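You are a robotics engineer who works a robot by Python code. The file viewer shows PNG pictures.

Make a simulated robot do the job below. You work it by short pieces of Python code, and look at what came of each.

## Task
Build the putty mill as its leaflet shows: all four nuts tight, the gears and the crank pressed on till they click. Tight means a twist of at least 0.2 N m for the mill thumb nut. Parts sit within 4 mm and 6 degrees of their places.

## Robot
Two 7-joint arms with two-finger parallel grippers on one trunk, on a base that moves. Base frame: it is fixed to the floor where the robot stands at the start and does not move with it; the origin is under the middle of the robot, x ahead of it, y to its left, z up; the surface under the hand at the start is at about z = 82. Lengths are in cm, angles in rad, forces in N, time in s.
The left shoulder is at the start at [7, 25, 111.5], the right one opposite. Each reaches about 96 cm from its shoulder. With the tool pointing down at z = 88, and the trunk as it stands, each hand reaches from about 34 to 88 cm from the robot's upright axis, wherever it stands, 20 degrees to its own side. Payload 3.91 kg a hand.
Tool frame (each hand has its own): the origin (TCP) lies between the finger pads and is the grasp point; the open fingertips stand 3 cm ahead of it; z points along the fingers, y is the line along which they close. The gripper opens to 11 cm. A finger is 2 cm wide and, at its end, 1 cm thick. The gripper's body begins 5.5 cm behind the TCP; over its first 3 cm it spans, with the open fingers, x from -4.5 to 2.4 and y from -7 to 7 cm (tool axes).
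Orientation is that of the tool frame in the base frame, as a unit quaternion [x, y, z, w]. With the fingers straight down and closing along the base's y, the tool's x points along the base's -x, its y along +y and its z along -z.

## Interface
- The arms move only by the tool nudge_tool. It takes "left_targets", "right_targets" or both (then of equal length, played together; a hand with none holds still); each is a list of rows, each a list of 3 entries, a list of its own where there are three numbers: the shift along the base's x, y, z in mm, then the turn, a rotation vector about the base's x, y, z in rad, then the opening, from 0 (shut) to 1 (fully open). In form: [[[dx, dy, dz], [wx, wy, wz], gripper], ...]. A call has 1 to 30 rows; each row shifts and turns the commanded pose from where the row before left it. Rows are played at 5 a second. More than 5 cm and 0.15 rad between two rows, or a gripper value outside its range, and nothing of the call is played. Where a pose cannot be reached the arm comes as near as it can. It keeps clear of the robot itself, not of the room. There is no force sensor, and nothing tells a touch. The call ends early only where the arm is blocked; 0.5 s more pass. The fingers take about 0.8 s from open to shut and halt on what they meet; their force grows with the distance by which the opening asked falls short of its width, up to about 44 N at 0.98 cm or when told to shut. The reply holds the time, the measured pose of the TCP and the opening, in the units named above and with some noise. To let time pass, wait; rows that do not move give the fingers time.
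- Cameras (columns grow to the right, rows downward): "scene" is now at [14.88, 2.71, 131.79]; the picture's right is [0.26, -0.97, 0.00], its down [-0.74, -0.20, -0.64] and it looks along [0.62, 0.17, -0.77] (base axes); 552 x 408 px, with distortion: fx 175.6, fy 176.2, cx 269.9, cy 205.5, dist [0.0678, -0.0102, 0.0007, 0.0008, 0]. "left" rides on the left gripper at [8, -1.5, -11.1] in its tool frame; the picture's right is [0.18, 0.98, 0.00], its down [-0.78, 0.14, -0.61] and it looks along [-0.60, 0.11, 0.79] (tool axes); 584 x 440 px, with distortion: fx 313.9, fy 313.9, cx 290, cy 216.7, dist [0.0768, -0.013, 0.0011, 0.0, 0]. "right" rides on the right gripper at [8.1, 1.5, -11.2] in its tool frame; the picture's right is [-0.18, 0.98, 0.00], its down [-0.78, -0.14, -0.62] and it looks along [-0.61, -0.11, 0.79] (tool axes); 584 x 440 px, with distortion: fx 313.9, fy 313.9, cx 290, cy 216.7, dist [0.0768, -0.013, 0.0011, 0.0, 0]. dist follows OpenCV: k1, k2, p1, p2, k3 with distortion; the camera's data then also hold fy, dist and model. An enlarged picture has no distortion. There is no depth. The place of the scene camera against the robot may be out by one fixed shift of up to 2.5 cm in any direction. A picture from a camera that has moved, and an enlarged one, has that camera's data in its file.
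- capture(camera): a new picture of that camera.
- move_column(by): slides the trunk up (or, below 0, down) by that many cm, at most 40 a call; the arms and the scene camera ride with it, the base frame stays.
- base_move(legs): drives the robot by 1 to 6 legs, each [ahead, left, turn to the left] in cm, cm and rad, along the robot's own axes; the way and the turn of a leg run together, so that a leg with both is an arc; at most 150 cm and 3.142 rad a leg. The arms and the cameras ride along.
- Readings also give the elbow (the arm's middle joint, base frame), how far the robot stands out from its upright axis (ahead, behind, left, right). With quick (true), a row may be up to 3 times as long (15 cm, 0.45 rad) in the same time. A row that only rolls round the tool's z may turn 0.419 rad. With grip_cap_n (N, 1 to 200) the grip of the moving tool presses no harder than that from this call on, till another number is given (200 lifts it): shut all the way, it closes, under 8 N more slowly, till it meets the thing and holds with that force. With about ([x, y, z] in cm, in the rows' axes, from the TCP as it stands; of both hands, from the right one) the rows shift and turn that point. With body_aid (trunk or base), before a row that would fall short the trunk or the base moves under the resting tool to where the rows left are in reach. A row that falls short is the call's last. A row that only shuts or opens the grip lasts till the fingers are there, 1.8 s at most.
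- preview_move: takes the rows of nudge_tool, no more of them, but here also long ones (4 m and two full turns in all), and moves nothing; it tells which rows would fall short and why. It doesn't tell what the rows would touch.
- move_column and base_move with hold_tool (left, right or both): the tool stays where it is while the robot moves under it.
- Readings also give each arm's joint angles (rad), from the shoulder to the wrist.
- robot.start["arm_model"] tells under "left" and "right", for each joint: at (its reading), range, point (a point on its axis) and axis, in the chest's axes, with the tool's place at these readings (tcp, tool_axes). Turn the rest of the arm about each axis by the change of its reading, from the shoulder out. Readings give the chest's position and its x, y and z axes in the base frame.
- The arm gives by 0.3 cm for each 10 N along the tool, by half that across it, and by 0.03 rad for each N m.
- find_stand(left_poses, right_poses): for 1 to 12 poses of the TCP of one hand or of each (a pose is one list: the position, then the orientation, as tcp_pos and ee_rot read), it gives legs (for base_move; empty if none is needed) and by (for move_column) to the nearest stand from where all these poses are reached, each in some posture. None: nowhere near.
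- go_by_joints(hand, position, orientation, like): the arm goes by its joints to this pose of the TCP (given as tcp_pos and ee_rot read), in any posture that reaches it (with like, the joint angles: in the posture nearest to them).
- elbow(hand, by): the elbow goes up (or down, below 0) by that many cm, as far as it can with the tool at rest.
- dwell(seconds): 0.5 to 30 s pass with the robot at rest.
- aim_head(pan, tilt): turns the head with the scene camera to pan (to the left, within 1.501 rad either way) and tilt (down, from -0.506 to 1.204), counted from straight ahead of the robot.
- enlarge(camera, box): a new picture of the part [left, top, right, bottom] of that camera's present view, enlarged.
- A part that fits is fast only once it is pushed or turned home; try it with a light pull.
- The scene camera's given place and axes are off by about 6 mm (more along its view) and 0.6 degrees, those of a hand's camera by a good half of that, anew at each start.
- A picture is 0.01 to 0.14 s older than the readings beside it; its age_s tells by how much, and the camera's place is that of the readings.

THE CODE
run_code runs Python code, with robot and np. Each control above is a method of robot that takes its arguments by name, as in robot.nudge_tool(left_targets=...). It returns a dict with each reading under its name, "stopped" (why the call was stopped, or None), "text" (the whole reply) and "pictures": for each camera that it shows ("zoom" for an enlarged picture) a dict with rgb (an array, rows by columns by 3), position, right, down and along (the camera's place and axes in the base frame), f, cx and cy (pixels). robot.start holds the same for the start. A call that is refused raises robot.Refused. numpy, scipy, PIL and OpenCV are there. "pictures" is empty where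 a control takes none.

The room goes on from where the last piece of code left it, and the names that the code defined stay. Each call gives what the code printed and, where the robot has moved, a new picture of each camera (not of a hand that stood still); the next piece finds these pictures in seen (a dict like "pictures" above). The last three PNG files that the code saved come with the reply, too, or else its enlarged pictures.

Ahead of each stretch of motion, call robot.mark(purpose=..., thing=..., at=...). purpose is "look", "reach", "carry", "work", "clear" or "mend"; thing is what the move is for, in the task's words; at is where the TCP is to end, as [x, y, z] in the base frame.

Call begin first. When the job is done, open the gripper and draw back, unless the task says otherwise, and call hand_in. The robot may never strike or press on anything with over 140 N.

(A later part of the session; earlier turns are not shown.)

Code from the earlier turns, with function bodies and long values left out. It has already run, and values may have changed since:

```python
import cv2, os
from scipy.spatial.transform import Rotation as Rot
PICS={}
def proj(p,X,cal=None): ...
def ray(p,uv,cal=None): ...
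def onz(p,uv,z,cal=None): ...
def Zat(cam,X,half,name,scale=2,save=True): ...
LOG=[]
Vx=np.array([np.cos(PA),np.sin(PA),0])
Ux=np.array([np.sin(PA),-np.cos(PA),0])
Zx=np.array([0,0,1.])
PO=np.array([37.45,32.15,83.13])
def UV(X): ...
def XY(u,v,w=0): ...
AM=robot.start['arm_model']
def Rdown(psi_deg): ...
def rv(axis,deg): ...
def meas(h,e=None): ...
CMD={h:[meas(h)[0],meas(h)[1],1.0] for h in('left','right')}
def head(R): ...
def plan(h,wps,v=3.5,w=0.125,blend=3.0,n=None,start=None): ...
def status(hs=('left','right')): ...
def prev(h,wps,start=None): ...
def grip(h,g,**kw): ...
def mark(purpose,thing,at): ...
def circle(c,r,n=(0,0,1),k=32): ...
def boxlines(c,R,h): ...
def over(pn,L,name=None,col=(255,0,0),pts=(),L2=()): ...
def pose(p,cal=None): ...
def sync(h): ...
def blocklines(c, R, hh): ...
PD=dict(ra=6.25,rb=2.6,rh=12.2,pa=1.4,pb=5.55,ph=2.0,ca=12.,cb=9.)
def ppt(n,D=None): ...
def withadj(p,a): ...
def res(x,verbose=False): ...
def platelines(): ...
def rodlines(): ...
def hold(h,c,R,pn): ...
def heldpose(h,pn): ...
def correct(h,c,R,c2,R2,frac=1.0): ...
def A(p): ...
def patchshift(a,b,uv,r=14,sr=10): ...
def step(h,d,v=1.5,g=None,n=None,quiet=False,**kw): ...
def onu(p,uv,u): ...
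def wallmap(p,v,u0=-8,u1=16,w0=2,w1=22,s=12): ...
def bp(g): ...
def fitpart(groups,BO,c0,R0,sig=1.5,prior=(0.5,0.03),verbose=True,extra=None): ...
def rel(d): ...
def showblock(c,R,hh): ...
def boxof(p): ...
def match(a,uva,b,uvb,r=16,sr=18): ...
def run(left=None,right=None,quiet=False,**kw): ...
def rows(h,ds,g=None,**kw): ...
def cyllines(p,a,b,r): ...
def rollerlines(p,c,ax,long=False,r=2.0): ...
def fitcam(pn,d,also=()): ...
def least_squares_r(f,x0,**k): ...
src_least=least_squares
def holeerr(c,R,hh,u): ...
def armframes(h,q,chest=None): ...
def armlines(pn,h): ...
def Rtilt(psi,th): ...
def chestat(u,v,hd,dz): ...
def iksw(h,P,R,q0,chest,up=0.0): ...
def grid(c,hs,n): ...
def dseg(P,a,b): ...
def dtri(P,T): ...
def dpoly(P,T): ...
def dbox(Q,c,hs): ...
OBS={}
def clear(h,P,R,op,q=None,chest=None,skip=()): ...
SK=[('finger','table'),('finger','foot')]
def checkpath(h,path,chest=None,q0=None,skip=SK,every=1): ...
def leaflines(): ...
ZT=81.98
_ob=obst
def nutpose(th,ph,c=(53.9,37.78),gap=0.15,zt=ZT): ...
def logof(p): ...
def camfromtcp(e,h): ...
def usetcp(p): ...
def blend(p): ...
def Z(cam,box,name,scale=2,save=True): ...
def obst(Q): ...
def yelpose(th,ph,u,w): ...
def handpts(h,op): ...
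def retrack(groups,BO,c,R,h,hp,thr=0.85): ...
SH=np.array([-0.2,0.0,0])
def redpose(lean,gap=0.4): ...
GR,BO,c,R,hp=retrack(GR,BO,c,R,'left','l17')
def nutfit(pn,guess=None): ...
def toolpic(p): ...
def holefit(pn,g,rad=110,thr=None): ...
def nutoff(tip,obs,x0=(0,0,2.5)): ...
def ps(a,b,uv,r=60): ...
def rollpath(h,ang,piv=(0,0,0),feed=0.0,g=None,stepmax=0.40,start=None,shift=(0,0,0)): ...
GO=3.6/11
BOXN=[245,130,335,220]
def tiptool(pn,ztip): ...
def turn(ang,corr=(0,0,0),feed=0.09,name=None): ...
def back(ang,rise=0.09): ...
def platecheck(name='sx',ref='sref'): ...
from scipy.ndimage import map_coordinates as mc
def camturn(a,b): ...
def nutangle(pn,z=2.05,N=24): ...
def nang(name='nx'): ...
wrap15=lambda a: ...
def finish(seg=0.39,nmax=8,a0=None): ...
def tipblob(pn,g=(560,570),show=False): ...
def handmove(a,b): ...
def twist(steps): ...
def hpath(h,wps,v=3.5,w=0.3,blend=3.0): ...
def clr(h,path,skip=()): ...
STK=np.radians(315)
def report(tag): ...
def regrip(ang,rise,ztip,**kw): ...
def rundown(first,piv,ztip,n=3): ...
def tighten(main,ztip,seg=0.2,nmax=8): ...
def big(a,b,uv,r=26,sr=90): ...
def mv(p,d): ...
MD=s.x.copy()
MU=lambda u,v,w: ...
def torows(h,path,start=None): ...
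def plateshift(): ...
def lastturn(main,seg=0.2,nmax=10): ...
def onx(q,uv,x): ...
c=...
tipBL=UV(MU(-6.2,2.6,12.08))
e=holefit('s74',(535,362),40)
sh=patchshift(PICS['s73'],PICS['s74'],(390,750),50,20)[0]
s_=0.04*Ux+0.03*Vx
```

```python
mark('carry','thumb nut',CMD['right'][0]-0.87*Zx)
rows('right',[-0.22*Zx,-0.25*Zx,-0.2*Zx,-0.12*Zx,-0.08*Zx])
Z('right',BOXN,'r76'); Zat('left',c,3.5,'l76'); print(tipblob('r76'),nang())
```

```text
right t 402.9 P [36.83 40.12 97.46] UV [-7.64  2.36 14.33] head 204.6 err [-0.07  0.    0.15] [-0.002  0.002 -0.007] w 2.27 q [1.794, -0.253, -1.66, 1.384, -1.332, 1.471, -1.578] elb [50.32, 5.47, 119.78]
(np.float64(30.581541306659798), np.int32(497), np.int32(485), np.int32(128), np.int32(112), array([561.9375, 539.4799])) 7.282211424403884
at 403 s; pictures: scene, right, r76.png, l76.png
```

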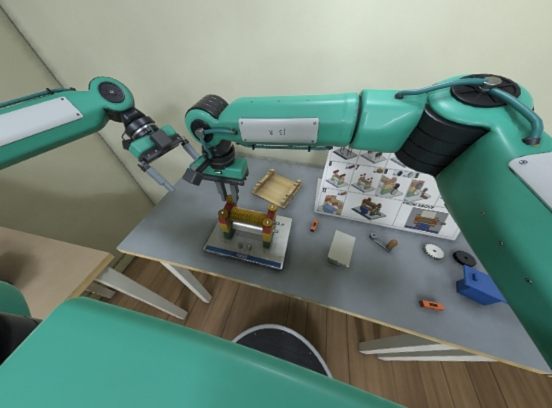

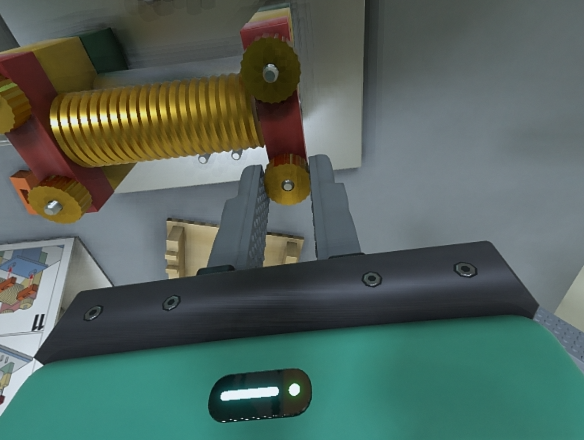

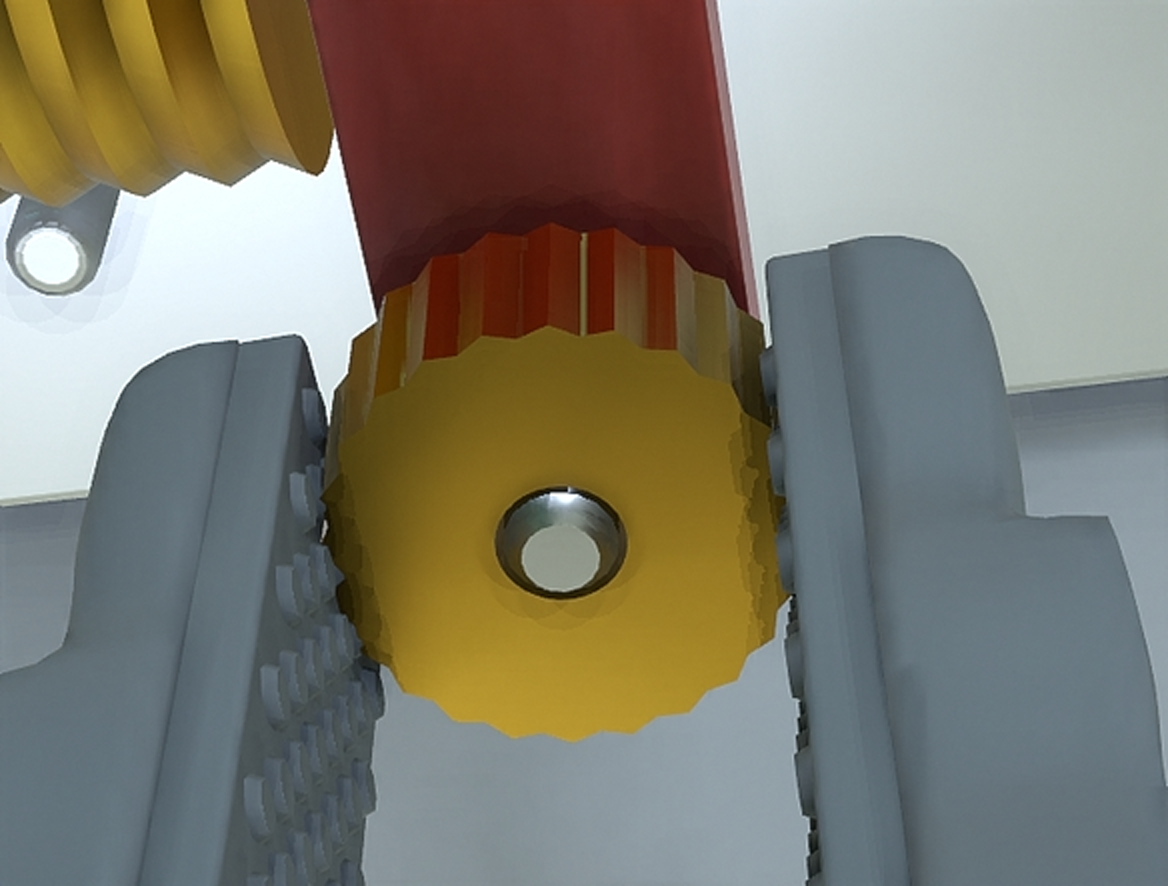

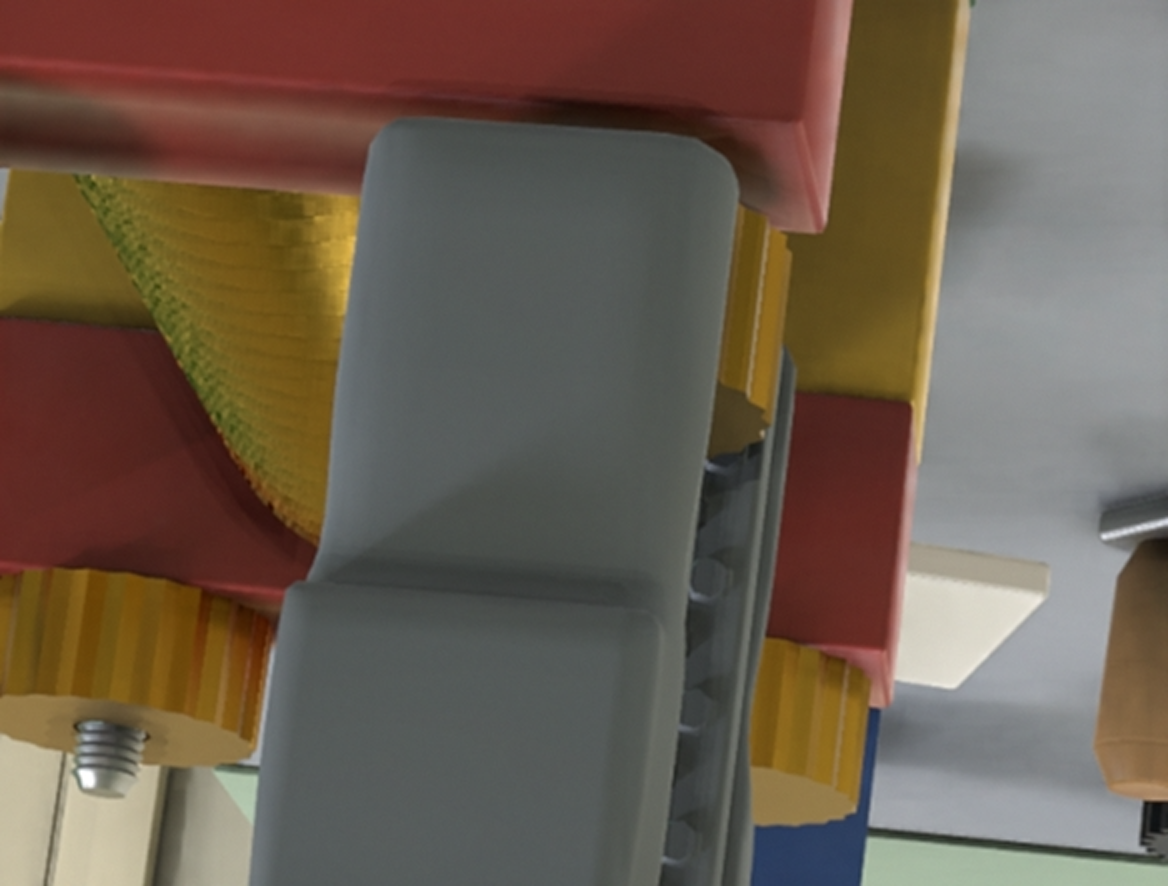

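```python
Zat('scene',XY(-1.4,0,3),16,'sref',save=False)
def plateshift():
    Z('scene',PICS['sref']['box'],'sx',save=False)
    return np.array([patchshift(PICS['sref'],PICS['sx'],proj(PICS['sref'],X),30,25)[0] for X in [MU(0,-7.8,0),MU(6.2,2.6,12)]])
mark('work','thumb nut',CMD['right'][0])
a0,w0,s0,b=report('start'); piv=np.array([0.13,0,0])
run(right=rollpath('right',4.3,piv=piv,feed=0.0),quiet=True); a,w,s,b=report('stroke 1'); ok=True
for i in range(3):
    if w-w0>0.08 or np.abs(s-s0).max()>10 or UV(meas('right')[0])[2]<13.95: print('early stop'); ok=False; break
    if i==0:
        P,R,g=CMD['right']; run(right=[(P,R,GO),(P+R@piv+0.1*Zx,R,GO)]+rollpath('right',-STK,g=GO,start=[P+R@piv+0.1*Zx,R,GO]),quiet=True)
        Z('right',BOXN,'na',save=False); t=tiptool('na',1.85); print('  offset',t[0]); assert np.linalg.norm(t[0][:2])<0.3
        P,R,g=CMD['right']; P=P+R@np.r_[0.8*t[0][:2],0]*(np.linalg.norm(t[0][:2])>0.08); run(right=[(P,R,GO),(P,R,0.0)][(0 if np.linalg.norm(t[0][:2])>0.08 else 1):],quiet=True,grip_cap_n=20)
    else: regrip(STK,0.06,1.85-0.03*i)
    a0,w0,_,b=report('  grip'); print('  height',UV(meas('right')[0])[2])
    run(right=rollpath('right',STK,feed=0.088),quiet=True); a,w,s,b=report('stroke %d'%(i+2)); print('  height',UV(meas('right')[0])[2])
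if ok and UV(meas('right')[0])[2]>13.95:
    regrip(STK,0.06,1.76,grip_cap_n=35); print(lastturn(4.4,0.17,8))
status(['right'])
Z('right',BOXN,'r77'); Zat('left',c,3.5,'l77')
```

```text
start tooth 7.3 w 2.27 err -0.007 j7 -1.58 blob [497, 485, 128, 112] plate [[-0.0, 0.0], [0.0, -0.0]]
stroke 1 tooth 7.3 w 2.27 err -0.013 j7 2.57 blob [496, 485, 133, 115] plate [[-1.0, 1.0], [-0.0, -0.0]]
  offset [ 0.1785 -0.089   1.85  ]
  grip tooth 7.2 w 2.26 err -0.002 j7 -2.75 blob [504, 504, 130, 111] plate [[1.0, -1.0], [2.0, -3.0]]
  height 14.29
stroke 2 tooth 7.5 w 2.26 err -0.016 j7 2.60 blob [502, 501, 132, 123] plate [[1.0, 2.0], [2.0, 2.0]]
  height 14.23
  offset [0.   0.01]
  grip tooth -7.4 w 2.27 err -0.005 j7 -2.75 blob [501, 487, 131, 122] plate [[2.0, 0.0], [3.0, -1.0]]
  height 14.3
stroke 3 tooth -7.2 w 2.26 err -0.006 j7 2.59 blob [500, 485, 132, 133] plate [[1.0, 1.0], [1.0, 1.0]]
  height 14.14
  offset [-0.07  0.07]
  grip tooth -7.4 w 2.27 err -0.004 j7 -2.75 blob [501, 486, 131, 130] plate [[1.0, 4.0], [1.0, 5.0]]
  height 14.28
stroke 4 tooth -7.2 w 2.27 err -0.010 j7 2.60 blob [501, 483, 132, 142] plate [[1.0, -2.0], [2.0, -4.0]]
  height 14.14
  offset [ 0.02 -0.01]
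  grip tooth 7.5 w 2.24 err -0.005 j7 -2.75 blob [500, 477, 132, 140] plate [[1.0, 3.0], [2.0, 4.0]]
turned 4.40 tooth 7.2 w 2.20 err -0.006 j7 1.58 blob [506, 477, 120, 148] plate [[0.0, 2.0], [1.0, 2.0]]
turned 4.57 tooth 6.2 w 2.23 err -0.003 j7 1.74 blob [503, 473, 124, 151] plate [[1.0, 2.0], [1.0, 2.0]]
turned 4.74 tooth 4.4 w 2.24 err 0.002 j7 1.90 blob [497, 467, 130, 151] plate [[3.0, 2.0], [4.0, 2.0]]
turned 4.91 tooth -1.8 w 2.31 err 0.008 j7 2.05 blob [493, 447, 134, 151] plate [[2.0, 1.0], [2.0, 1.0]]
True
right t 440.7 P [36.72 39.99 97.28] UV [-7.56  2.21 14.15] head 352.8 err [-0.08  0.02  0.03] [ 0.002 -0.006  0.008] w 2.31 q [1.995, -0.29, -1.861, 1.393, -1.082, 1.269, 2.053] elb [47.12, 5.69, 126.65]
at 441 s; pictures: scene, right, r77.png, l77.png
```

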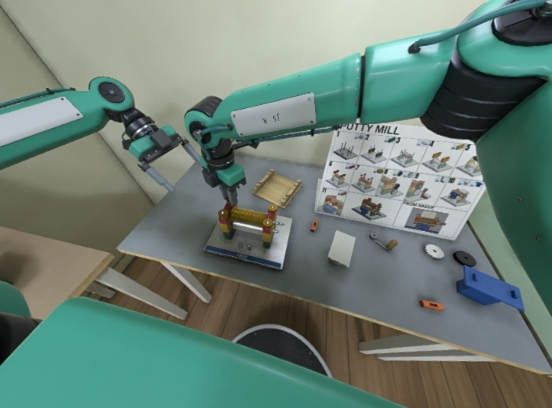

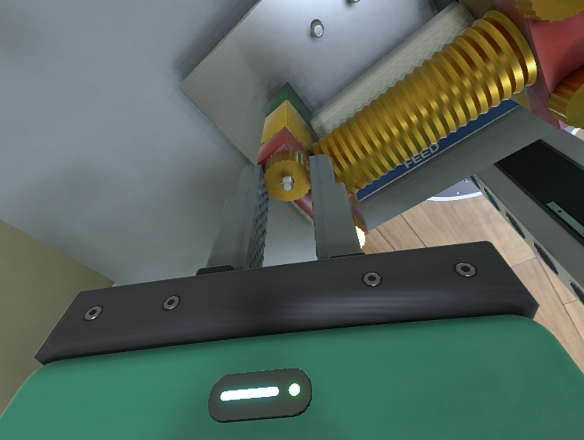

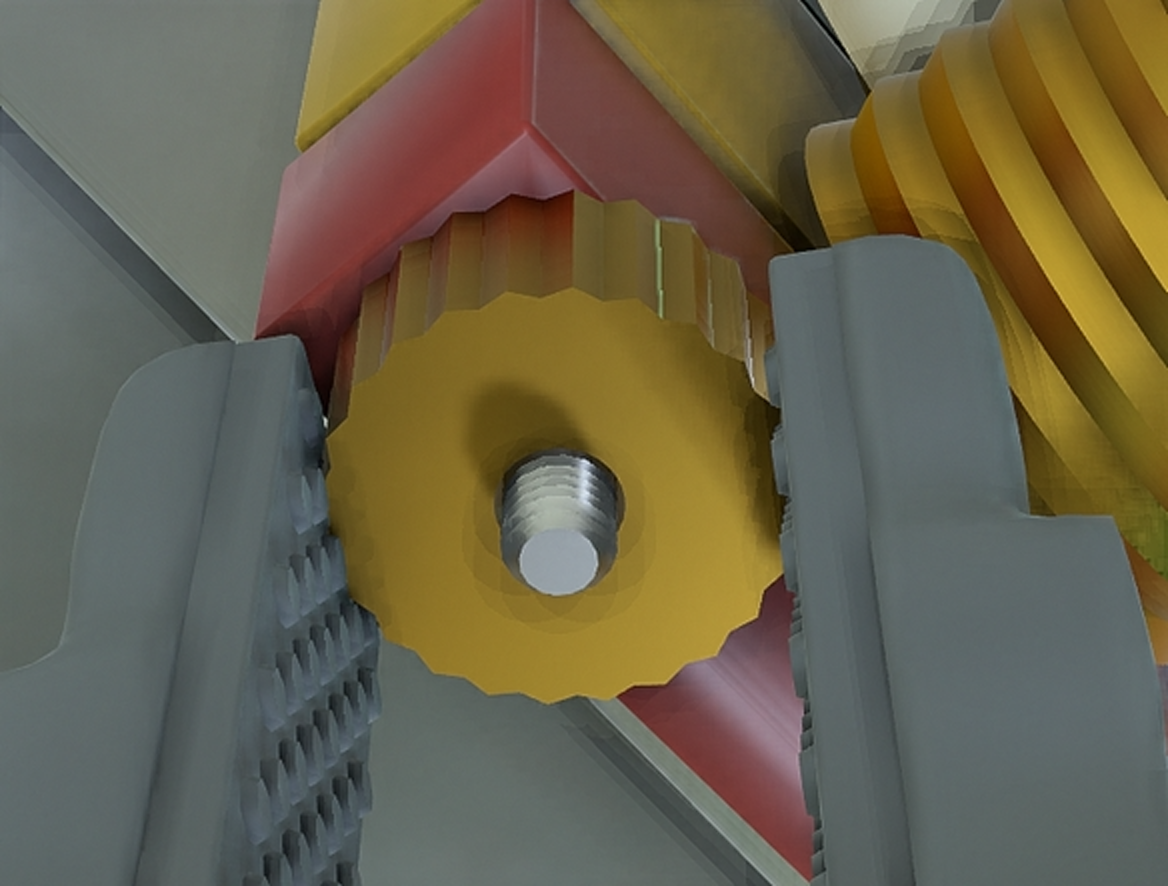

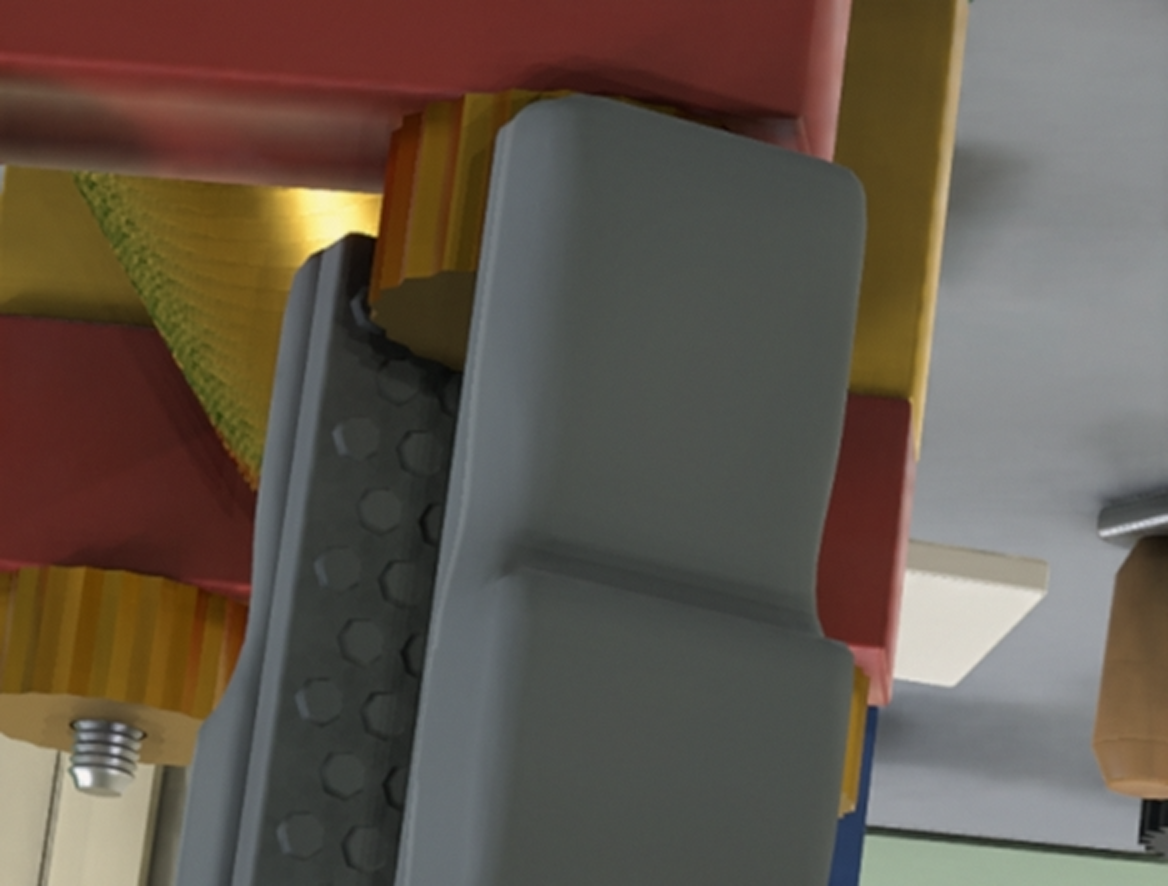

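```python
def gearprof(pn,g,th,white=True):
    p=PICS[pn]; im=cv2.GaussianBlur(p['rgb'].astype(np.float32),(0,0),0.8); C=onz(p,g,ZT+th)
    a=np.radians(np.arange(0,360,0.5)); rs=np.arange(0.2,2.7,0.005)
    X=C+rs[None,:,None]*np.stack([np.cos(a),np.sin(a),0*a],1)[:,None,:]; uv=proj(p,X.reshape(-1,3)); G=mc(im.mean(2),[uv[:,1],uv[:,0]],order=1).reshape(len(a),len(rs))
    ref=np.median(G[:,(rs>1.2)&(rs<1.7)],1); dv=np.abs(G-ref[:,None])>(30 if white else 16)
    ro=np.array([rs[rs>1.7][np.argmax(d[rs>1.7])] for d in dv]); ri=np.array([rs[rs<0.8][::-1][np.argmax(d[rs<0.8][::-1])] for d in dv])
    M=np.stack([np.ones_like(a),np.cos(a),np.sin(a)],1); co=np.linalg.lstsq(M,ro,rcond=None)[0]; r2=ro-M[:,1:]@co[1:]
    sp=np.abs(np.fft.rfft(r2-r2.mean())); N=np.argmax(sp); ph=np.degrees(np.angle(np.sum((r2-r2.mean())*np.exp(1j*N*a))))/N
    print(pn,'C',UV(C),'centre corr',co[1:].round(2),'tip',np.percentile(r2,92).round(3),'root',np.percentile(r2,8).round(3),'hole',np.median(ri).round(3),'N',N,'phase',ph.round(1))
for th in(1.0,1.2): gearprof('r61g',(267,384),th); gearprof('r61g',(862,455),th,False)
# thickness from tooth edges
p=PICS['r61g']
for top,bot in[((331,293),(405,238)),((280,272),(357,210)),((199,238),(262,185))]:
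    print([ (th,np.linalg.norm(onz(p,top,ZT+th)[:2]-onz(p,bot,ZT)[:2]).round(2)) for th in(0.9,1.0,1.1,1.2,1.3)])
print('crank hub',UV(onz('r50c',(432,181),ZT+1.1)),np.linalg.norm(onz('r50c',(322,160),ZT+1.1)-onz('r50c',(541,200),ZT+1.1)),holefit('r50c',(432,181),60),UV(onz('r50c',(580,781),PO[2]+2.85)))
```

```text
r61g C [52.23  8.37 -0.15] centre corr [-0.01  0.  ] tip 2.267 root 1.98 hole 0.43 N 24 phase -4.3
r61g C [59.61  8.37 -0.15] centre corr [0.15 0.01] tip 2.384 root 1.848 hole 0.435 N 2 phase -86.7
r61g C [52.39  8.56  0.05] centre corr [-0.01  0.  ] tip 2.243 root 1.96 hole 0.425 N 24 phase -4.3
r61g C [59.7   8.56  0.05] centre corr [0.14 0.01] tip 2.355 root 1.837 hole 0.43 N 2 phase -86.4
[(0.9, np.float64(0.56)), (1.0, np.float64(0.45)), (1.1, np.float64(0.35)), (1.2, np.float64(0.26)), (1.3, np.float64(0.19))]
[(0.9, np.float64(0.66)), (1.0, np.float64(0.55)), (1.1, np.float64(0.44)), (1.2, np.float64(0.33)), (1.3, np.float64(0.22))]
[(0.9, np.float64(0.36)), (1.0, np.float64(0.25)), (1.1, np.float64(0.13)), (1.2, np.float64(0.04)), (1.3, np.float64(0.11))]
crank hub [36.3   9.16 -0.05] 2.01750304796529 (((430.99365234375, 181.05712890625), (62.370513916015625, 85.4738540649414), 142.29830932617188), np.float64(1.0)) [39.98  5.81  2.85]
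at 441 s; pictures: none, as the robot has not moved
```

```python
OBS['mill']=([-1.45,-0.14,6],[7.5,4,6.3]); 
for k in('nut3','nut4','red1'): OBS.pop(k,None)
print(SH)
MA=21.6+np.degrees(MD[2]); MUx=MU(1,0,0)-MU(0,0,0); MVx=MU(0,1,0)-MU(0,0,0)
def gearpick(C,psi,d=0.15,lift=0.0):
    hv=np.array([np.cos(np.radians(psi)),np.sin(np.radians(psi)),0]); P=C+hv*(0.63+d); P[2]=ZT+3.2+lift; return P,Rtilt(psi,-30)
GT=np.array([0.62,0,2.64])  # gear centre in the tool frame
RI=Rtilt(MA+90,60)
Pw,Rw=gearpick(XY(52.33,8.45,0),105); Pb,Rb=gearpick(XY(59.68,8.45,0),95)
print(Rw.T@(XY(52.33,8.45,0)*[1,1,0]+[0,0,ZT+0.6]-Pw))
Plow=MU(10.5,0.05,4.0)-RI@GT; Pup=MU(12,0.05,8.4)-RI@GT; Pseat=MU(7.9,0.05,4.0)-RI@GT
print(prev('right',[(CMD['right'][0]+4*Zx,None,None),(Pw+5*Zx,Rw,None),(Pw,Rw,None),(Pw+10*Zx,None,None),(Plow+3*Zx+3*Ux,RI,None),(Plow,None,None),(Pseat,None,None)]))
for nm,P_,R_,op in[('white',Pw,Rw,5.5),('black',Pb,Rb,5.5),('seat',Pseat,RI,4.4),('up',Pup,RI,4.4)]:
    ch=(np.array(LOG[-1]['chest position']),np.array(LOG[-1]['chest axes']).T); q,e=iksw('right',P_,R_,np.array([1.9,0.9,-2.1,2.0,-1.5,1.2,0.0]),ch,up=8)
    print(nm,UV(P_),q.round(2),round(e,2),clear('right',P_,R_,op,q,ch,SK)[:6])
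RB=Rtilt(MA+90,-40); PB=MU(-7.2,0,6.0)-RB@np.array([-1,0,3.0]); print(UV(PB)); print(prev('left',[(PB-1*Ux,RB,0.3),(PB,None,None)])); print(AM['right']['range'])
```

```text
[-0.2  0.   0. ]
[0.6245 0.     2.6417]
every row is in reach
white [51.56  8.54  2.05] [ 1.72  0.89 -2.03  1.96 -1.81  1.7  -0.37] 0.0 [(-0.18, 'finger', 'blue'), (0.2, 'finger', 'gears'), (2.06, 'finger', 'leaf'), (2.76, 'cam', 'crank'), (2.82, 'finger', 'gus51'), (3.05, 'body', 'leaf')]
black [58.93  8.67  2.05] [ 1.75  1.02 -2.07  1.88 -1.8   1.69 -0.41] 0.0 [(-0.42, 'finger', 'blue'), (-0.03, 'finger', 'gears'), (0.36, 'body', 'blue'), (2.01, 'cam', 'leaf'), (2.13, 'finger', 'leaf'), (2.38, 'body', 'leaf')]
seat [ 9.04 -0.01  4.78] [ 1.62  0.51 -2.05  2.11 -2.18  0.13  0.43] 0.0 [(0.07, 'finger', 'mill'), (2.09, 'body', 'white'), (2.95, 'neck', 'white'), (4.91, 'wrist', 'white'), (5.44, 'body', 'table'), (6.73, 'body', 'mill')]
up [13.14  0.01  9.18] [ 1.69  0.65 -2.    2.19 -1.55  0.18 -0.18] 0.0 [(3.97, 'body', 'white'), (4.17, 'finger', 'mill'), (6.18, 'neck', 'white'), (7.28, 'finger', 'white'), (9.64, 'wrist', 'white'), (9.84, 'body', 'table')]
[-11.35  -0.21   7.66]
every row is in reach
[[-1.15192, 2.96706], [-0.40143, 2.56563], [-2.56563, 2.56563], [0.03491, 2.51327], [-2.86234, 2.86234], [-2.00713, 2.00713], [-3.00197, 3.00197]]
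at 441 s; pictures: scene
```

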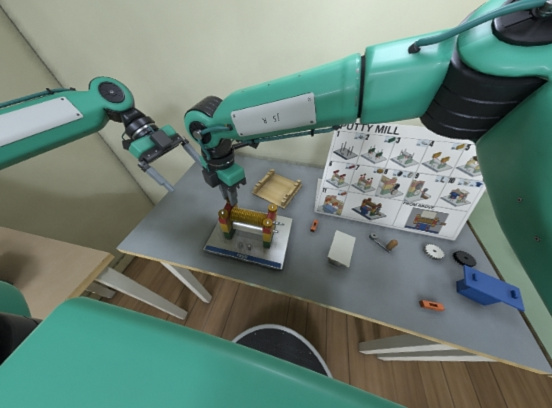

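```python
for w in(4.7,): print([UV(onz('r66f',np.array(uv)/2-0.25,PO[2]+w)) for uv in[(369,318),(553,407),(329,403)]],UV(onz('r43b',(803,340),PO[2]+w)))
print('blue foot',[UV(onz('r43b',uv,ZT)) for uv in[(238,385),(519,226)]],[UV(onz('r66f',np.array(uv)/2-0.25,ZT)) for uv in[(428,302)]])
def obox(Q,c,ang,hs):
    a=np.radians(ang); M=np.array([[np.cos(a),-np.sin(a),0],[np.sin(a),np.cos(a),0],[0,0,1]]); return dbox((Q-np.array(c))@M,np.zeros(3),np.array(hs))
OB2={'blue':([57.5,-1.3,1.8],-17.9,[4.7,2.7,2.95]),'tenons':([57.5,-1.3,5],-17.9,[3.8,1.2,0.5]),'white':([25.4,-0.55,1.75],-12.6,[2.7,4.7,2.95]),'or1':([18.2,8.2,-0.5],0,[0.7,2.2,0.65]),'handle':([40.1,6.1,0.9],0,[0.8,0.8,2.0]),'crank':([38.2,7.6,-0.6],-40,[3.6,1.1,0.6])}
for k in('blue','white','crank'): OBS.pop(k,None)
def obst(Q):
    D=_ob(Q-SH); D['dial']=np.hypot(np.maximum(0,np.hypot(Q[:,0]-87.5,Q[:,1]-13.2)-12.9),np.maximum(0,Q[:,2]-3.3))
    for k,(c_,a,hs) in OB2.items(): D[k]=obox(Q,c_,a,hs)
    D['plate']=obox(Q,[MD[0],MD[1],-0.5],0,[12,9,0.6]); return D
ch=(np.array(LOG[-1]['chest position']),np.array(LOG[-1]['chest axes']).T)
for nm,C_,psis in[('white',XY(52.33,8.45,0),(111.6,100)),('black',XY(59.68,8.45,0),(111.6,100,90))]:
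  for psi in psis:
    P_,R_=gearpick(C_,psi); q,e=iksw('right',P_,R_,np.array([1.9,0.9,-2.1,2.0,-1.5,1.2,0.0]),ch,up=10); print(nm,psi,q.round(2),clear('right',P_,R_,5.5,q,ch,SK+[('finger','gears')])[:4])
for phi in(0,20,30):
    R_=rv(-MUx,phi)@RI
    for nm,w in(('low',4.0),('up',8.4)):
        P_=MU(7.9,0.05,w)-R_@GT
        out=[iksw('right',P_,R_,np.array([1.9,0.6,-2.1,2.0,-1.5,0.5,0.0]),ch,up=u)[0] for u in(5,10,15)]
        print(phi,nm,'wrist',UV(P_-19*R_[:,2]),[o[4:].round(2).tolist() for o in out],clear('right',P_,R_,4.4,out[1],ch,SK)[:5])
```

```text
[array([53.9 ,  2.95,  4.7 ]), array([62.59,  0.17,  4.7 ]), array([52.19, -2.08,  4.7 ])] [53.71  2.79  4.7 ]
blue foot [array([54.35, -1.81, -1.15]), array([55.33,  1.15, -1.15])] [array([55.45,  1.15, -1.15])]
white 111.6 [ 1.8   0.88 -2.14  2.   -1.83  1.63 -0.44] [(1.9, 'finger', 'blue'), (2.05, 'finger', 'leaf'), (2.89, 'finger', 'gus51'), (3.58, 'body', 'leaf')]
white 100 [ 1.79  0.85 -2.13  1.93 -1.73  1.65 -0.3 ] [(1.89, 'finger', 'blue'), (2.1, 'finger', 'leaf'), (2.7, 'body', 'leaf'), (2.79, 'finger', 'gus51')]
black 111.6 [ 1.85  1.03 -2.2   1.98 -1.9   1.58 -0.6 ] [(0.95, 'body', 'blue'), (2.05, 'body', 'tenons'), (2.06, 'finger', 'leaf'), (2.1, 'finger', 'blue')]
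black 100 [ 1.84  1.   -2.19  1.91 -1.8   1.62 -0.46] [(1.95, 'body', 'blue'), (2.15, 'finger', 'leaf'), (2.64, 'finger', 'blue'), (2.7, 'body', 'leaf')]
black 90 [ 1.83  0.98 -2.18  1.85 -1.72  1.64 -0.34] [(1.02, 'cam', 'leaf'), (2.12, 'body', 'leaf'), (2.18, 'finger', 'leaf'), (2.84, 'body', 'blue')]
0 low wrist [25.5   0.1  14.28] [[-1.96, 0.21, 0.16], [-2.59, 0.08, 0.87], [-2.86, 0.07, 1.16]] [(0.07, 'finger', 'mill'), (2.16, 'body', 'white'), (2.32, 'finger', 'plate'), (3.32, 'neck', 'white'), (4.62, 'wrist', 'white')]
0 up wrist [25.5   0.1  18.68] [[-1.81, 0.26, 0.1], [-1.99, 0.12, 0.35], [-2.86, 0.05, 1.27]] [(0.07, 'finger', 'mill'), (5.92, 'body', 'white'), (6.72, 'finger', 'plate'), (6.95, 'body', 'mill'), (7.19, 'neck', 'white')]
20 low wrist [25.47  3.62 13.66] [[-0.85, 0.28, -0.63], [-0.22, 0.2, -1.19], [0.62, 0.24, -1.96]] [(0.07, 'finger', 'mill'), (1.32, 'finger', 'plate'), (1.91, 'body', 'white'), (3.2, 'neck', 'white'), (3.65, 'wrist', 'white')]
20 up wrist [25.47  3.62 18.06] [[-0.91, 0.33, -0.5], [-0.41, 0.23, -0.93], [0.36, 0.23, -1.64]] [(0.07, 'finger', 'mill'), (5.72, 'body', 'white'), (5.72, 'finger', 'plate'), (6.76, 'body', 'mill'), (7.04, 'neck', 'white')]
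30 low wrist [25.46  5.24 12.91] [[-0.56, 0.37, -0.77], [-0.06, 0.32, -1.21], [0.51, 0.36, -1.7]] [(0.07, 'finger', 'mill'), (0.93, 'finger', 'plate'), (1.47, 'body', 'white'), (2.89, 'neck', 'white'), (2.97, 'wrist', 'white')]
30 up wrist [25.46  5.24 17.31] [[-0.62, 0.4, -0.63], [-0.18, 0.34, -1.02], [0.36, 0.35, -1.49]] [(0.07, 'finger', 'mill'), (5.24, 'body', 'white'), (5.33, 'finger', 'plate'), (6.73, 'neck', 'white'), (6.74, 'body', 'mill')]
at 441 s; pictures: none, as the robot has not moved
```

```python
PHI=27; RIN=rv(-MUx,PHI)@RI
Pw,Rw=gearpick(XY(52.3,8.45,0),105); G58=5.8/11; G34=3.4/11
P,R,g=CMD['right']
pr=plan('right',[(P+4.5*Zx,None,GO),(XY(14,4,19),Rdown(30),GO),(XY(46,8,13),Rtilt(98,-24),G58),(Pw+4*Zx,Rw,G58),(Pw+1.3*Zx,Rw,G58)],v=3.6,w=0.135,blend=2.5,start=[P,R,GO])
pl=plan('left',[(PB-4*MUx+2*Zx,RB,G34),(PB-1.2*MUx,RB,G34)],v=1.8,blend=2.0)
pl=[tuple(CMD['left'])]*7+pl
print(len(pr),len(pl),clr('right',pr[2:],skip=[('finger','gears')]),clr('left',pl))
mark('clear','thumb nut',P+4.5*Zx)
grip('right',GO,quiet=True)
mark('reach','white gear',Pw)
run(right=pr,left=pl)
Cw=XY(52.3,8.45,0.05)
Zat('right',Cw,5,'r78'); A(Zat('scene',Cw,8,'s78')); Zat('left',MU(-7.2,0,6),7,'l78')
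```

```text
22 18 [(1.73, 'finger', 'blue'), (2.2, 'finger', 'leaf'), (3.06, 'finger', 'gus51'), (3.37, 'finger', 'mill'), (3.7, 'finger', 'tenons')] [(0.68, 'finger', 'mill'), (4.61, 'finger', 'plate')]
left t 446.3 P [32.75 43.8  90.97] UV [-12.56  -0.08   7.84] head 111.8 err [0.12 0.06 0.18] [-0.007 -0.    -0.006] w 3.44 q [1.395, 1.449, -1.562, 2.178, 2.058, -1.018, -1.045] elb [-7.05, 66.06, 110.4]
right t 446.3 P [ 64.2  -12.53  86.59] UV [51.39  8.42  3.46] head 104.6 err [-0.16  0.08  0.11] [-0.001  0.005 -0.009] w 5.79 q [1.834, 0.869, -2.14, 1.983, -1.744, 1.658, -0.354] elb [55.3, -37.2, 117.83]
at 446 s; pictures: scene, right, left, r78.png, s78.png, l78.png
```

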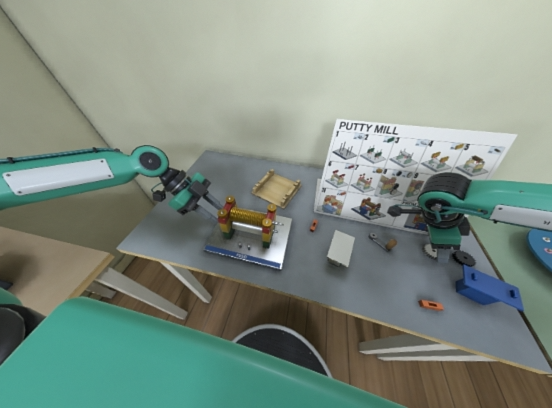

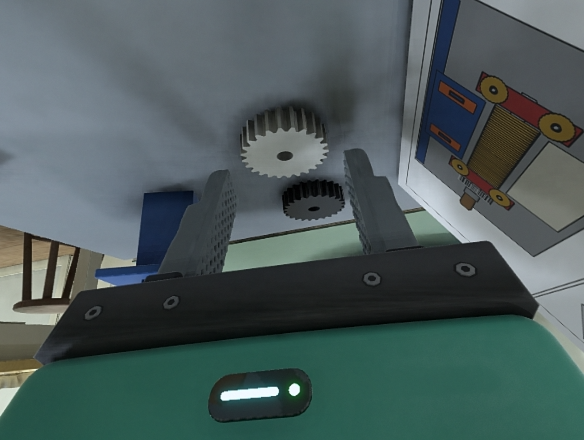

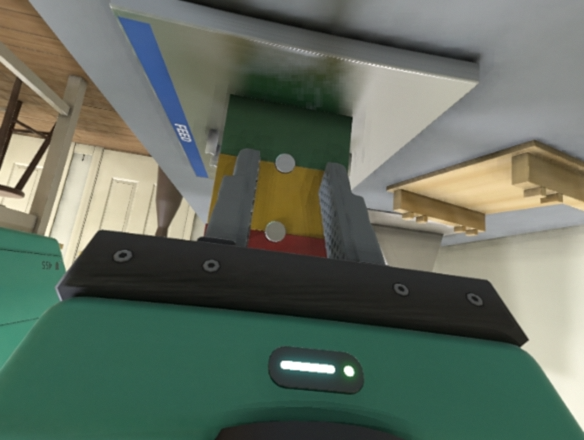

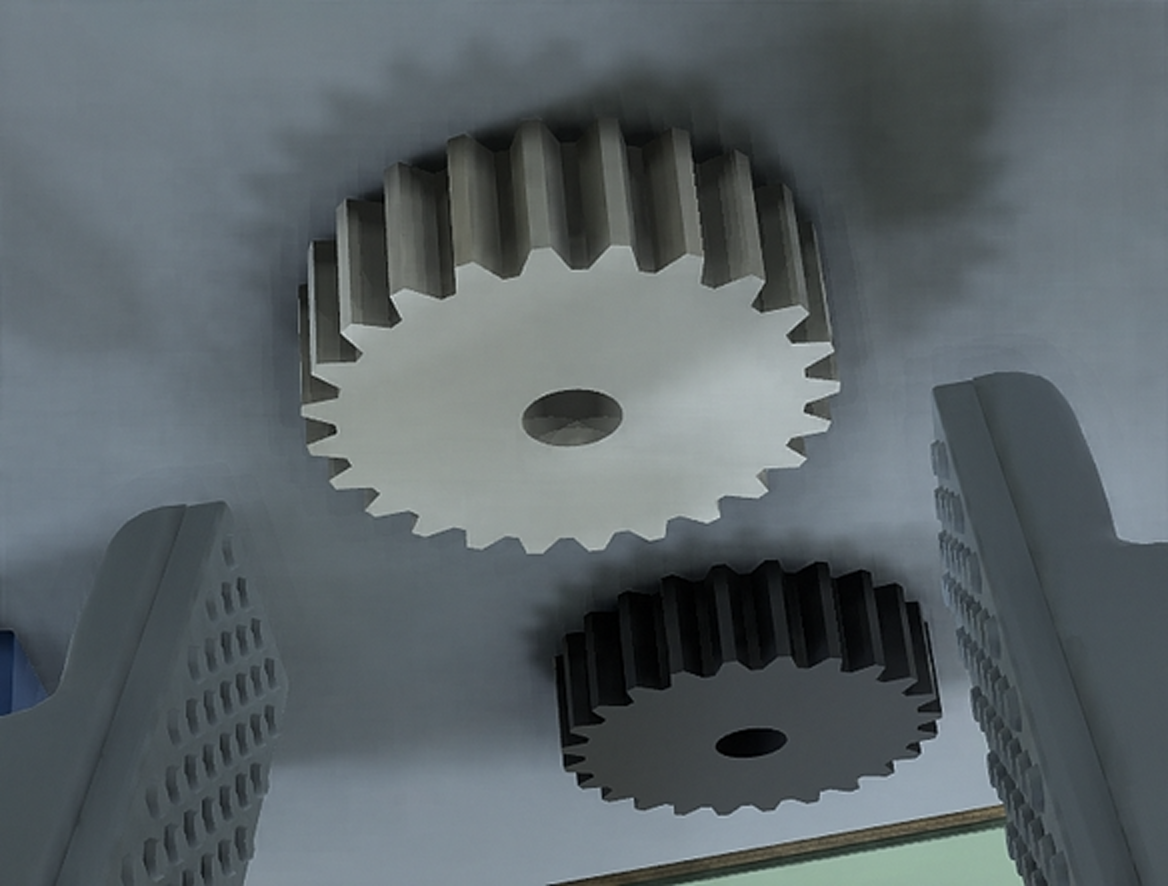

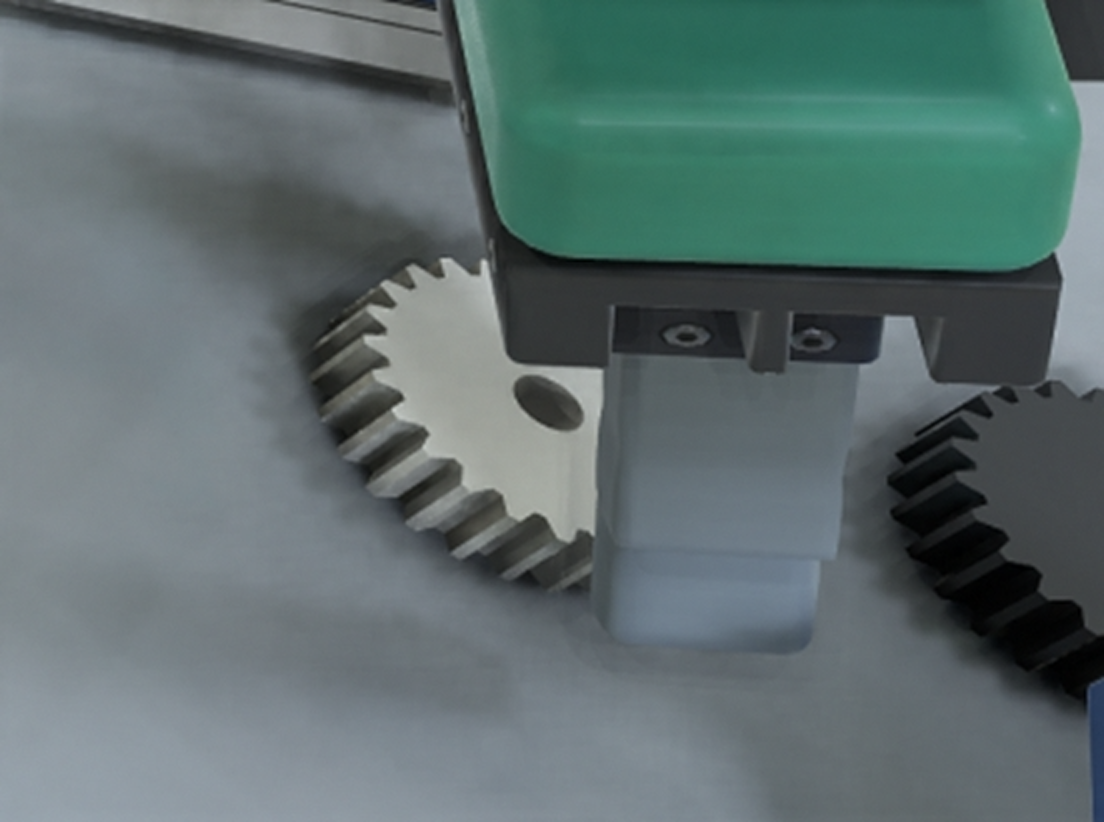

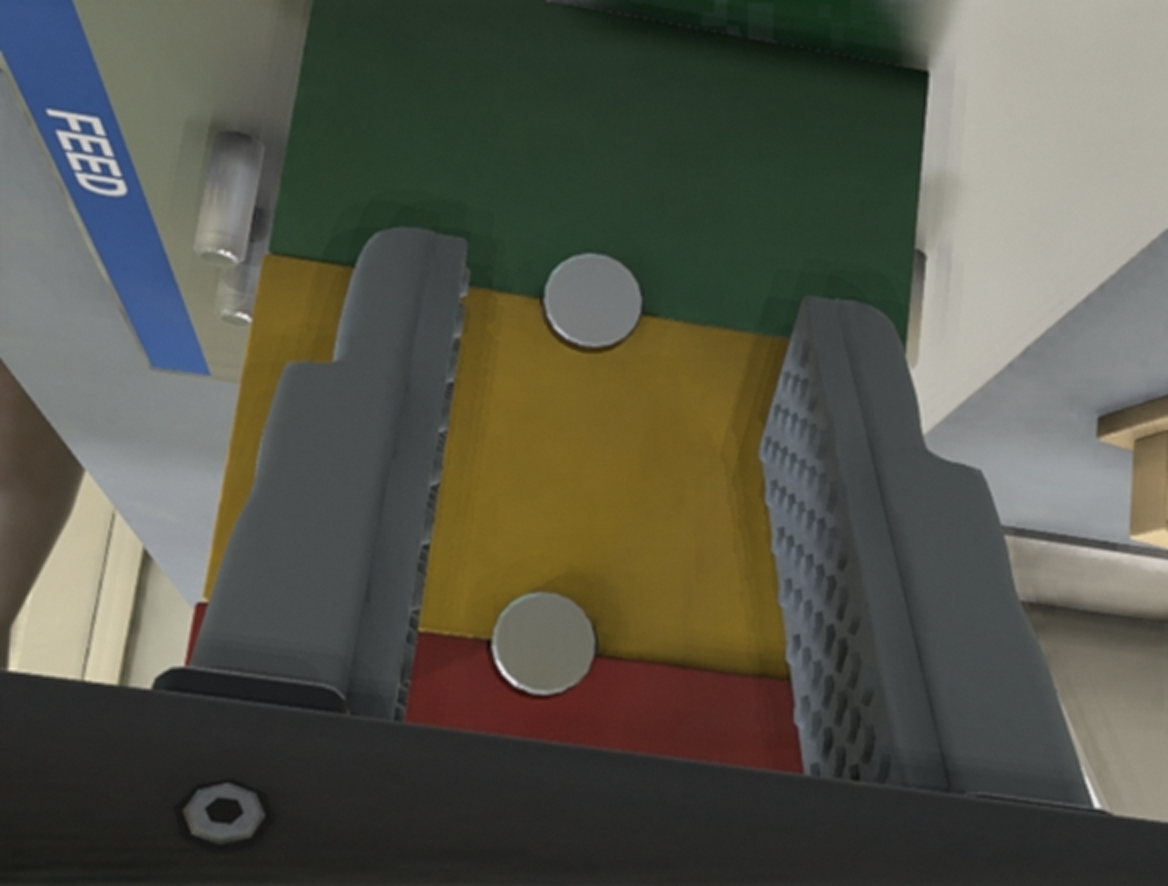

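```python
GP=dict(Rt=2.25,Rr=1.96,wt=1.6,wr=5.6,rh=0.425,th=1.2)
def gearedges(G=GP):
    """points and tangents on the face outline (gear frame, z out of the seen face)"""
    P_,T_=[],[]
    for k in range(24):
        a=np.radians(15*k+np.array([-G['wr'],-G['wt'],G['wt'],G['wr'],15-G['wr']])); r=np.array([G['Rr'],G['Rt'],G['Rt'],G['Rr'],G['Rr']]); v=np.stack([r*np.cos(a),r*np.sin(a),0*a],1)
        for i,fs in((0,(0.35,0.65)),(1,(0.5,)),(2,(0.35,0.65)),(3,(0.5,))):
            for f in fs: P_.append(v[i]+f*(v[i+1]-v[i])); T_.append((v[i+1]-v[i])/np.linalg.norm(v[i+1]-v[i]))
    a=np.radians(np.arange(0,360,10.)); P_+=list(G['rh']*np.stack([np.cos(a),np.sin(a),0*a],1)); T_+=list(np.stack([-np.sin(a),np.cos(a),0*a],1))
    return np.array(P_),np.array(T_)
def edgesearch(p,X,T,s,grad=None):
    im=grad if grad is not None else cv2.GaussianBlur(p['rgb'].astype(np.float32),(0,0),1.0)
    uv=proj(p,X); t=proj(p,X+0.01*T)-uv; t/=np.linalg.norm(t,axis=1)[:,None]; n=np.stack([-t[:,1],t[:,0]],1); ks=np.arange(-s,s+0.1,0.5)
    S=uv[:,None,:]+ks[None,:,None]*n[:,None,:]; v=np.stack([sum(mc(im[...,k],[S[...,1]+o*t[:,None,1],S[...,0]+o*t[:,None,0]],order=1,mode='nearest') for o in(-1,0,1))/3 for k in range(3)],-1)
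    g=np.linalg.norm(np.gradient(v,axis=1),axis=2); i=np.argmax(g*(1-0.4*(ks/s)**2),1); return uv+ks[i][:,None]*n,n,g[np.arange(len(i)),i]
def gearfit(p,C,Rg,sel=None,G=GP,free=(),name=None,fixaxis=False,radii=(10,7,5,3,3),mask=None):
    """C: centre of the seen face; Rg: gear axes (z out of that face)"""
    G=dict(G); im=cv2.GaussianBlur(p['rgb'].astype(np.float32),(0,0),1.0)
    def mod(x,C,Rg,G):
        G=dict(G); [G.__setitem__(k,G[k]+x[6+i]) for i,k in enumerate(free)]
        P_,T_=gearedges(G); R_=Rg@Rot.from_rotvec(x[3:6]).as_matrix(); return C+x[:3]+P_@R_.T,T_@R_.T,R_,G
    x0=np.zeros(6+len(free))
    for s in radii:
        X,T,_,_=mod(x0,C,Rg,G); k=np.ones(len(X),bool) if sel is None else sel(X)
        e,n,g=edgesearch(p,X,T,s,im); k&=g>0.6
        f=lambda x:np.r_[((proj(p,mod(x,C,Rg,G)[0][k])-e[k])*n[k]).sum(1),(1e4 if fixaxis else 0)*x[3:5]]
        r=src_least(f,x0,loss='soft_l1',f_scale=0.7); _,_,Rg,G2=mod(r.x,C,Rg,G); C=C+r.x[:3]; G=G2
    if name:
        PICS['_t']=p; X,T,_,_=mod(x0,C,Rg,G); over('_t',[np.array([a-0.03*b,a+0.03*b]) for a,b in zip(X[k],T[k])],name,L2=[circle(C-G['th']*Rg[:,2],G['Rt'],Rg[:,2],96)])
    return C,Rg,G,np.median(np.abs(r.fun)).round(2),k.sum()
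def gearphase(p,C,Rg,sel=None):
    im=cv2.GaussianBlur(p['rgb'].astype(np.float32),(0,0),2.0); P_,T_=gearedges(); best=[]
    for a in np.arange(0,15,1.0):
        R_=Rg@rv([0,0,1],a); X=C+P_@R_.T; k=np.ones(len(X),bool) if sel is None else sel(X); best.append((edgesearch(p,X[k],(T_@R_.T)[k],2,im)[2].mean(),a))
    return Rg@rv([0,0,1],max(best)[1])
q=toolpic('r78'); P,R=meas('right'); up=R.T@Zx
t,d=ray(q,(572,418)); h=P[2]-ZT-1.2; C0=t+d*((-h-t@up)/(d@up))
Rg=np.stack([np.cross([0,1,0],up),[0,1,0],up],1); Rg[:,0]/=np.linalg.norm(Rg[:,0]); Rg[:,1]=np.cross(up,Rg[:,0])
Rg=gearphase(q,C0,Rg)
out=gearfit(q,C0,Rg,free=('Rr','wt','wr','rh'),name='a'); print(C0,out[0],out[1][:,2],up,out[2:], 'height over face',-out[0]@up,h)
```

```text
[1.2045 0.103  3.2412] [1.1458 0.0898 3.3555] [-0.4986 -0.0035 -0.8668] [-0.4994 -0.0045 -0.8664] ({'Rt': 2.25, 'Rr': np.float64(1.9712857039386045), 'wt': np.float64(1.9207283774696668), 'wr': np.float64(5.648434659400502), 'rh': np.float64(0.42239648931252466), 'th': 1.2}, np.float64(0.01), np.int64(180)) height over face 3.4796933181860825 3.4099999999999993
at 446 s; pictures: a.png
```

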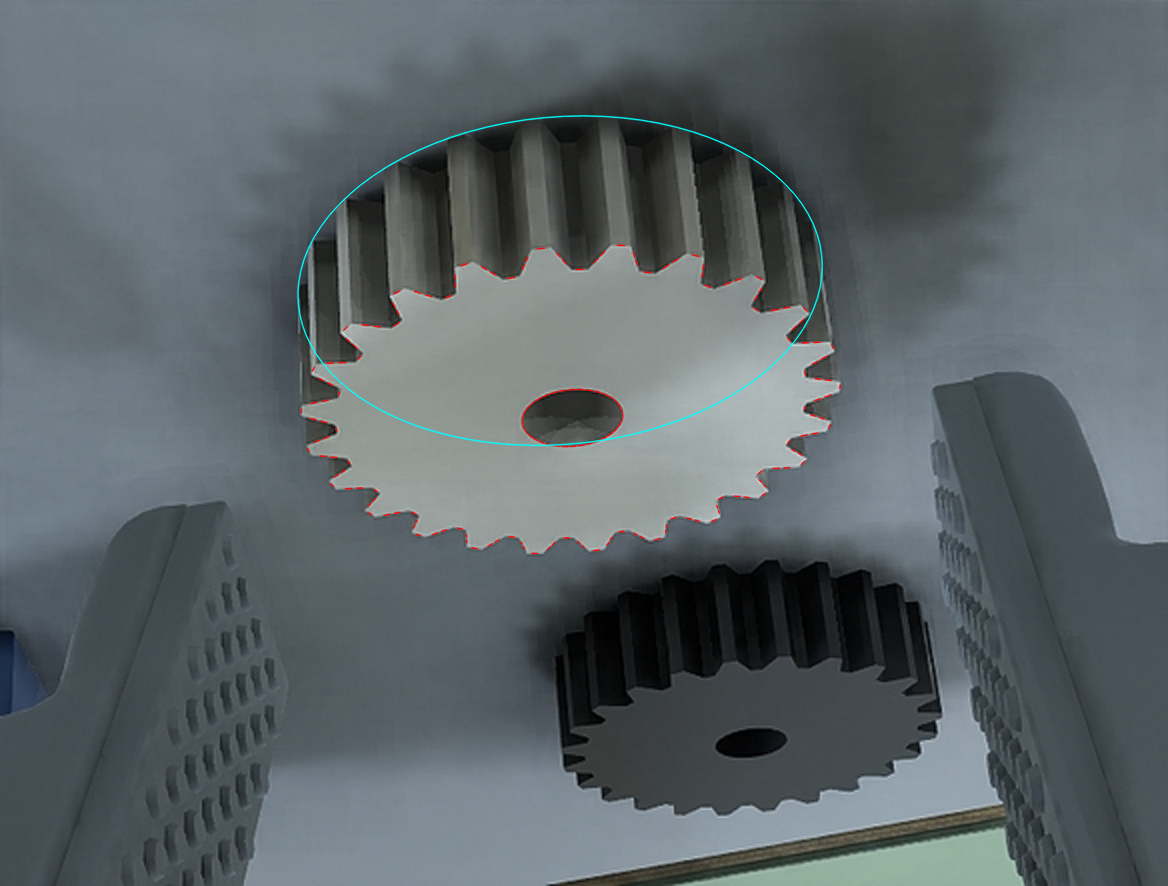

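```python
GP.update(Rr=1.971,wt=1.92,wr=5.65,rh=0.4224)
ql=toolpic('l78'); Pl,Rl=meas('left'); un=Rl.T@MUx
def onplane(q,uv,n,k):
    t,d=ray(q,uv); return t+d*((k-t@n)/(d@n))
for k in(3.7,4.0,4.3): print(k,np.linalg.norm(onplane(ql,(267,253),un,k)-onplane(ql,(906,348),un,k)),np.linalg.norm(onplane(ql,(592,300),un,k-0.2)-onplane(ql,(543,644),un,k-0.2)),np.linalg.norm(onplane(ql,(267,253),un,k)-onplane(ql,(205,600),un,k)))
print('finger corner',onplane(ql,(762,452),np.array([1.,0,0]),-1)@un, np.array([-1,0,3])@un, onplane(ql,(762,452),np.array([1.,0,0]),-1),onplane(ql,(807,299),np.array([1.,0,0]),1))
print(BO if 'BO' in globals() else None, PD)
```

```text
3.7 7.747432972967359 4.159775092908137 4.168906670660058
4.0 7.878054545018854 4.23070608502715 4.239194357556822
4.3 8.008676117070348 4.30163707714617 4.309482044453585
finger corner 2.7122741451877777 2.7054845688700433 [-1.      1.7814  2.9936] [1.     1.7792 2.9245]
{'t15': [((2.6, 0, 0), (756, 628)), ((-2.6, 0, 0), (416, 577)), ((-3.98, -0.98, 0), (321, 512)), ((3.98, -0.98, 0), (864, 598)), ((-3.98, -0.98, 2.1), (348, 428)), ((3.98, -0.98, 2.1), (842, 508)), ((3.98, 0.98, 0), (822, 683))], 't16': [((2.6, 0, 0), array([369.2602, 137.511 ])), ((3.98, -0.98, 0), array([351.4502,  80.3128])), ((3.98, 0.98, 0), array([447.9163,  97.5401])), ((3.98, 0.98, 2.1), array([459.8446, 175.2218])), ((-2.6, 0, 0), array([255.6027, 339.3012]))]} {'ra': 6.2, 'rb': 2.6, 'rh': 12.08, 'pa': 1.4, 'pb': 5.5, 'ph': 1.98, 'ca': 11.93, 'cb': 8.93}
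at 446 s; pictures: none, as the robot has not moved
```

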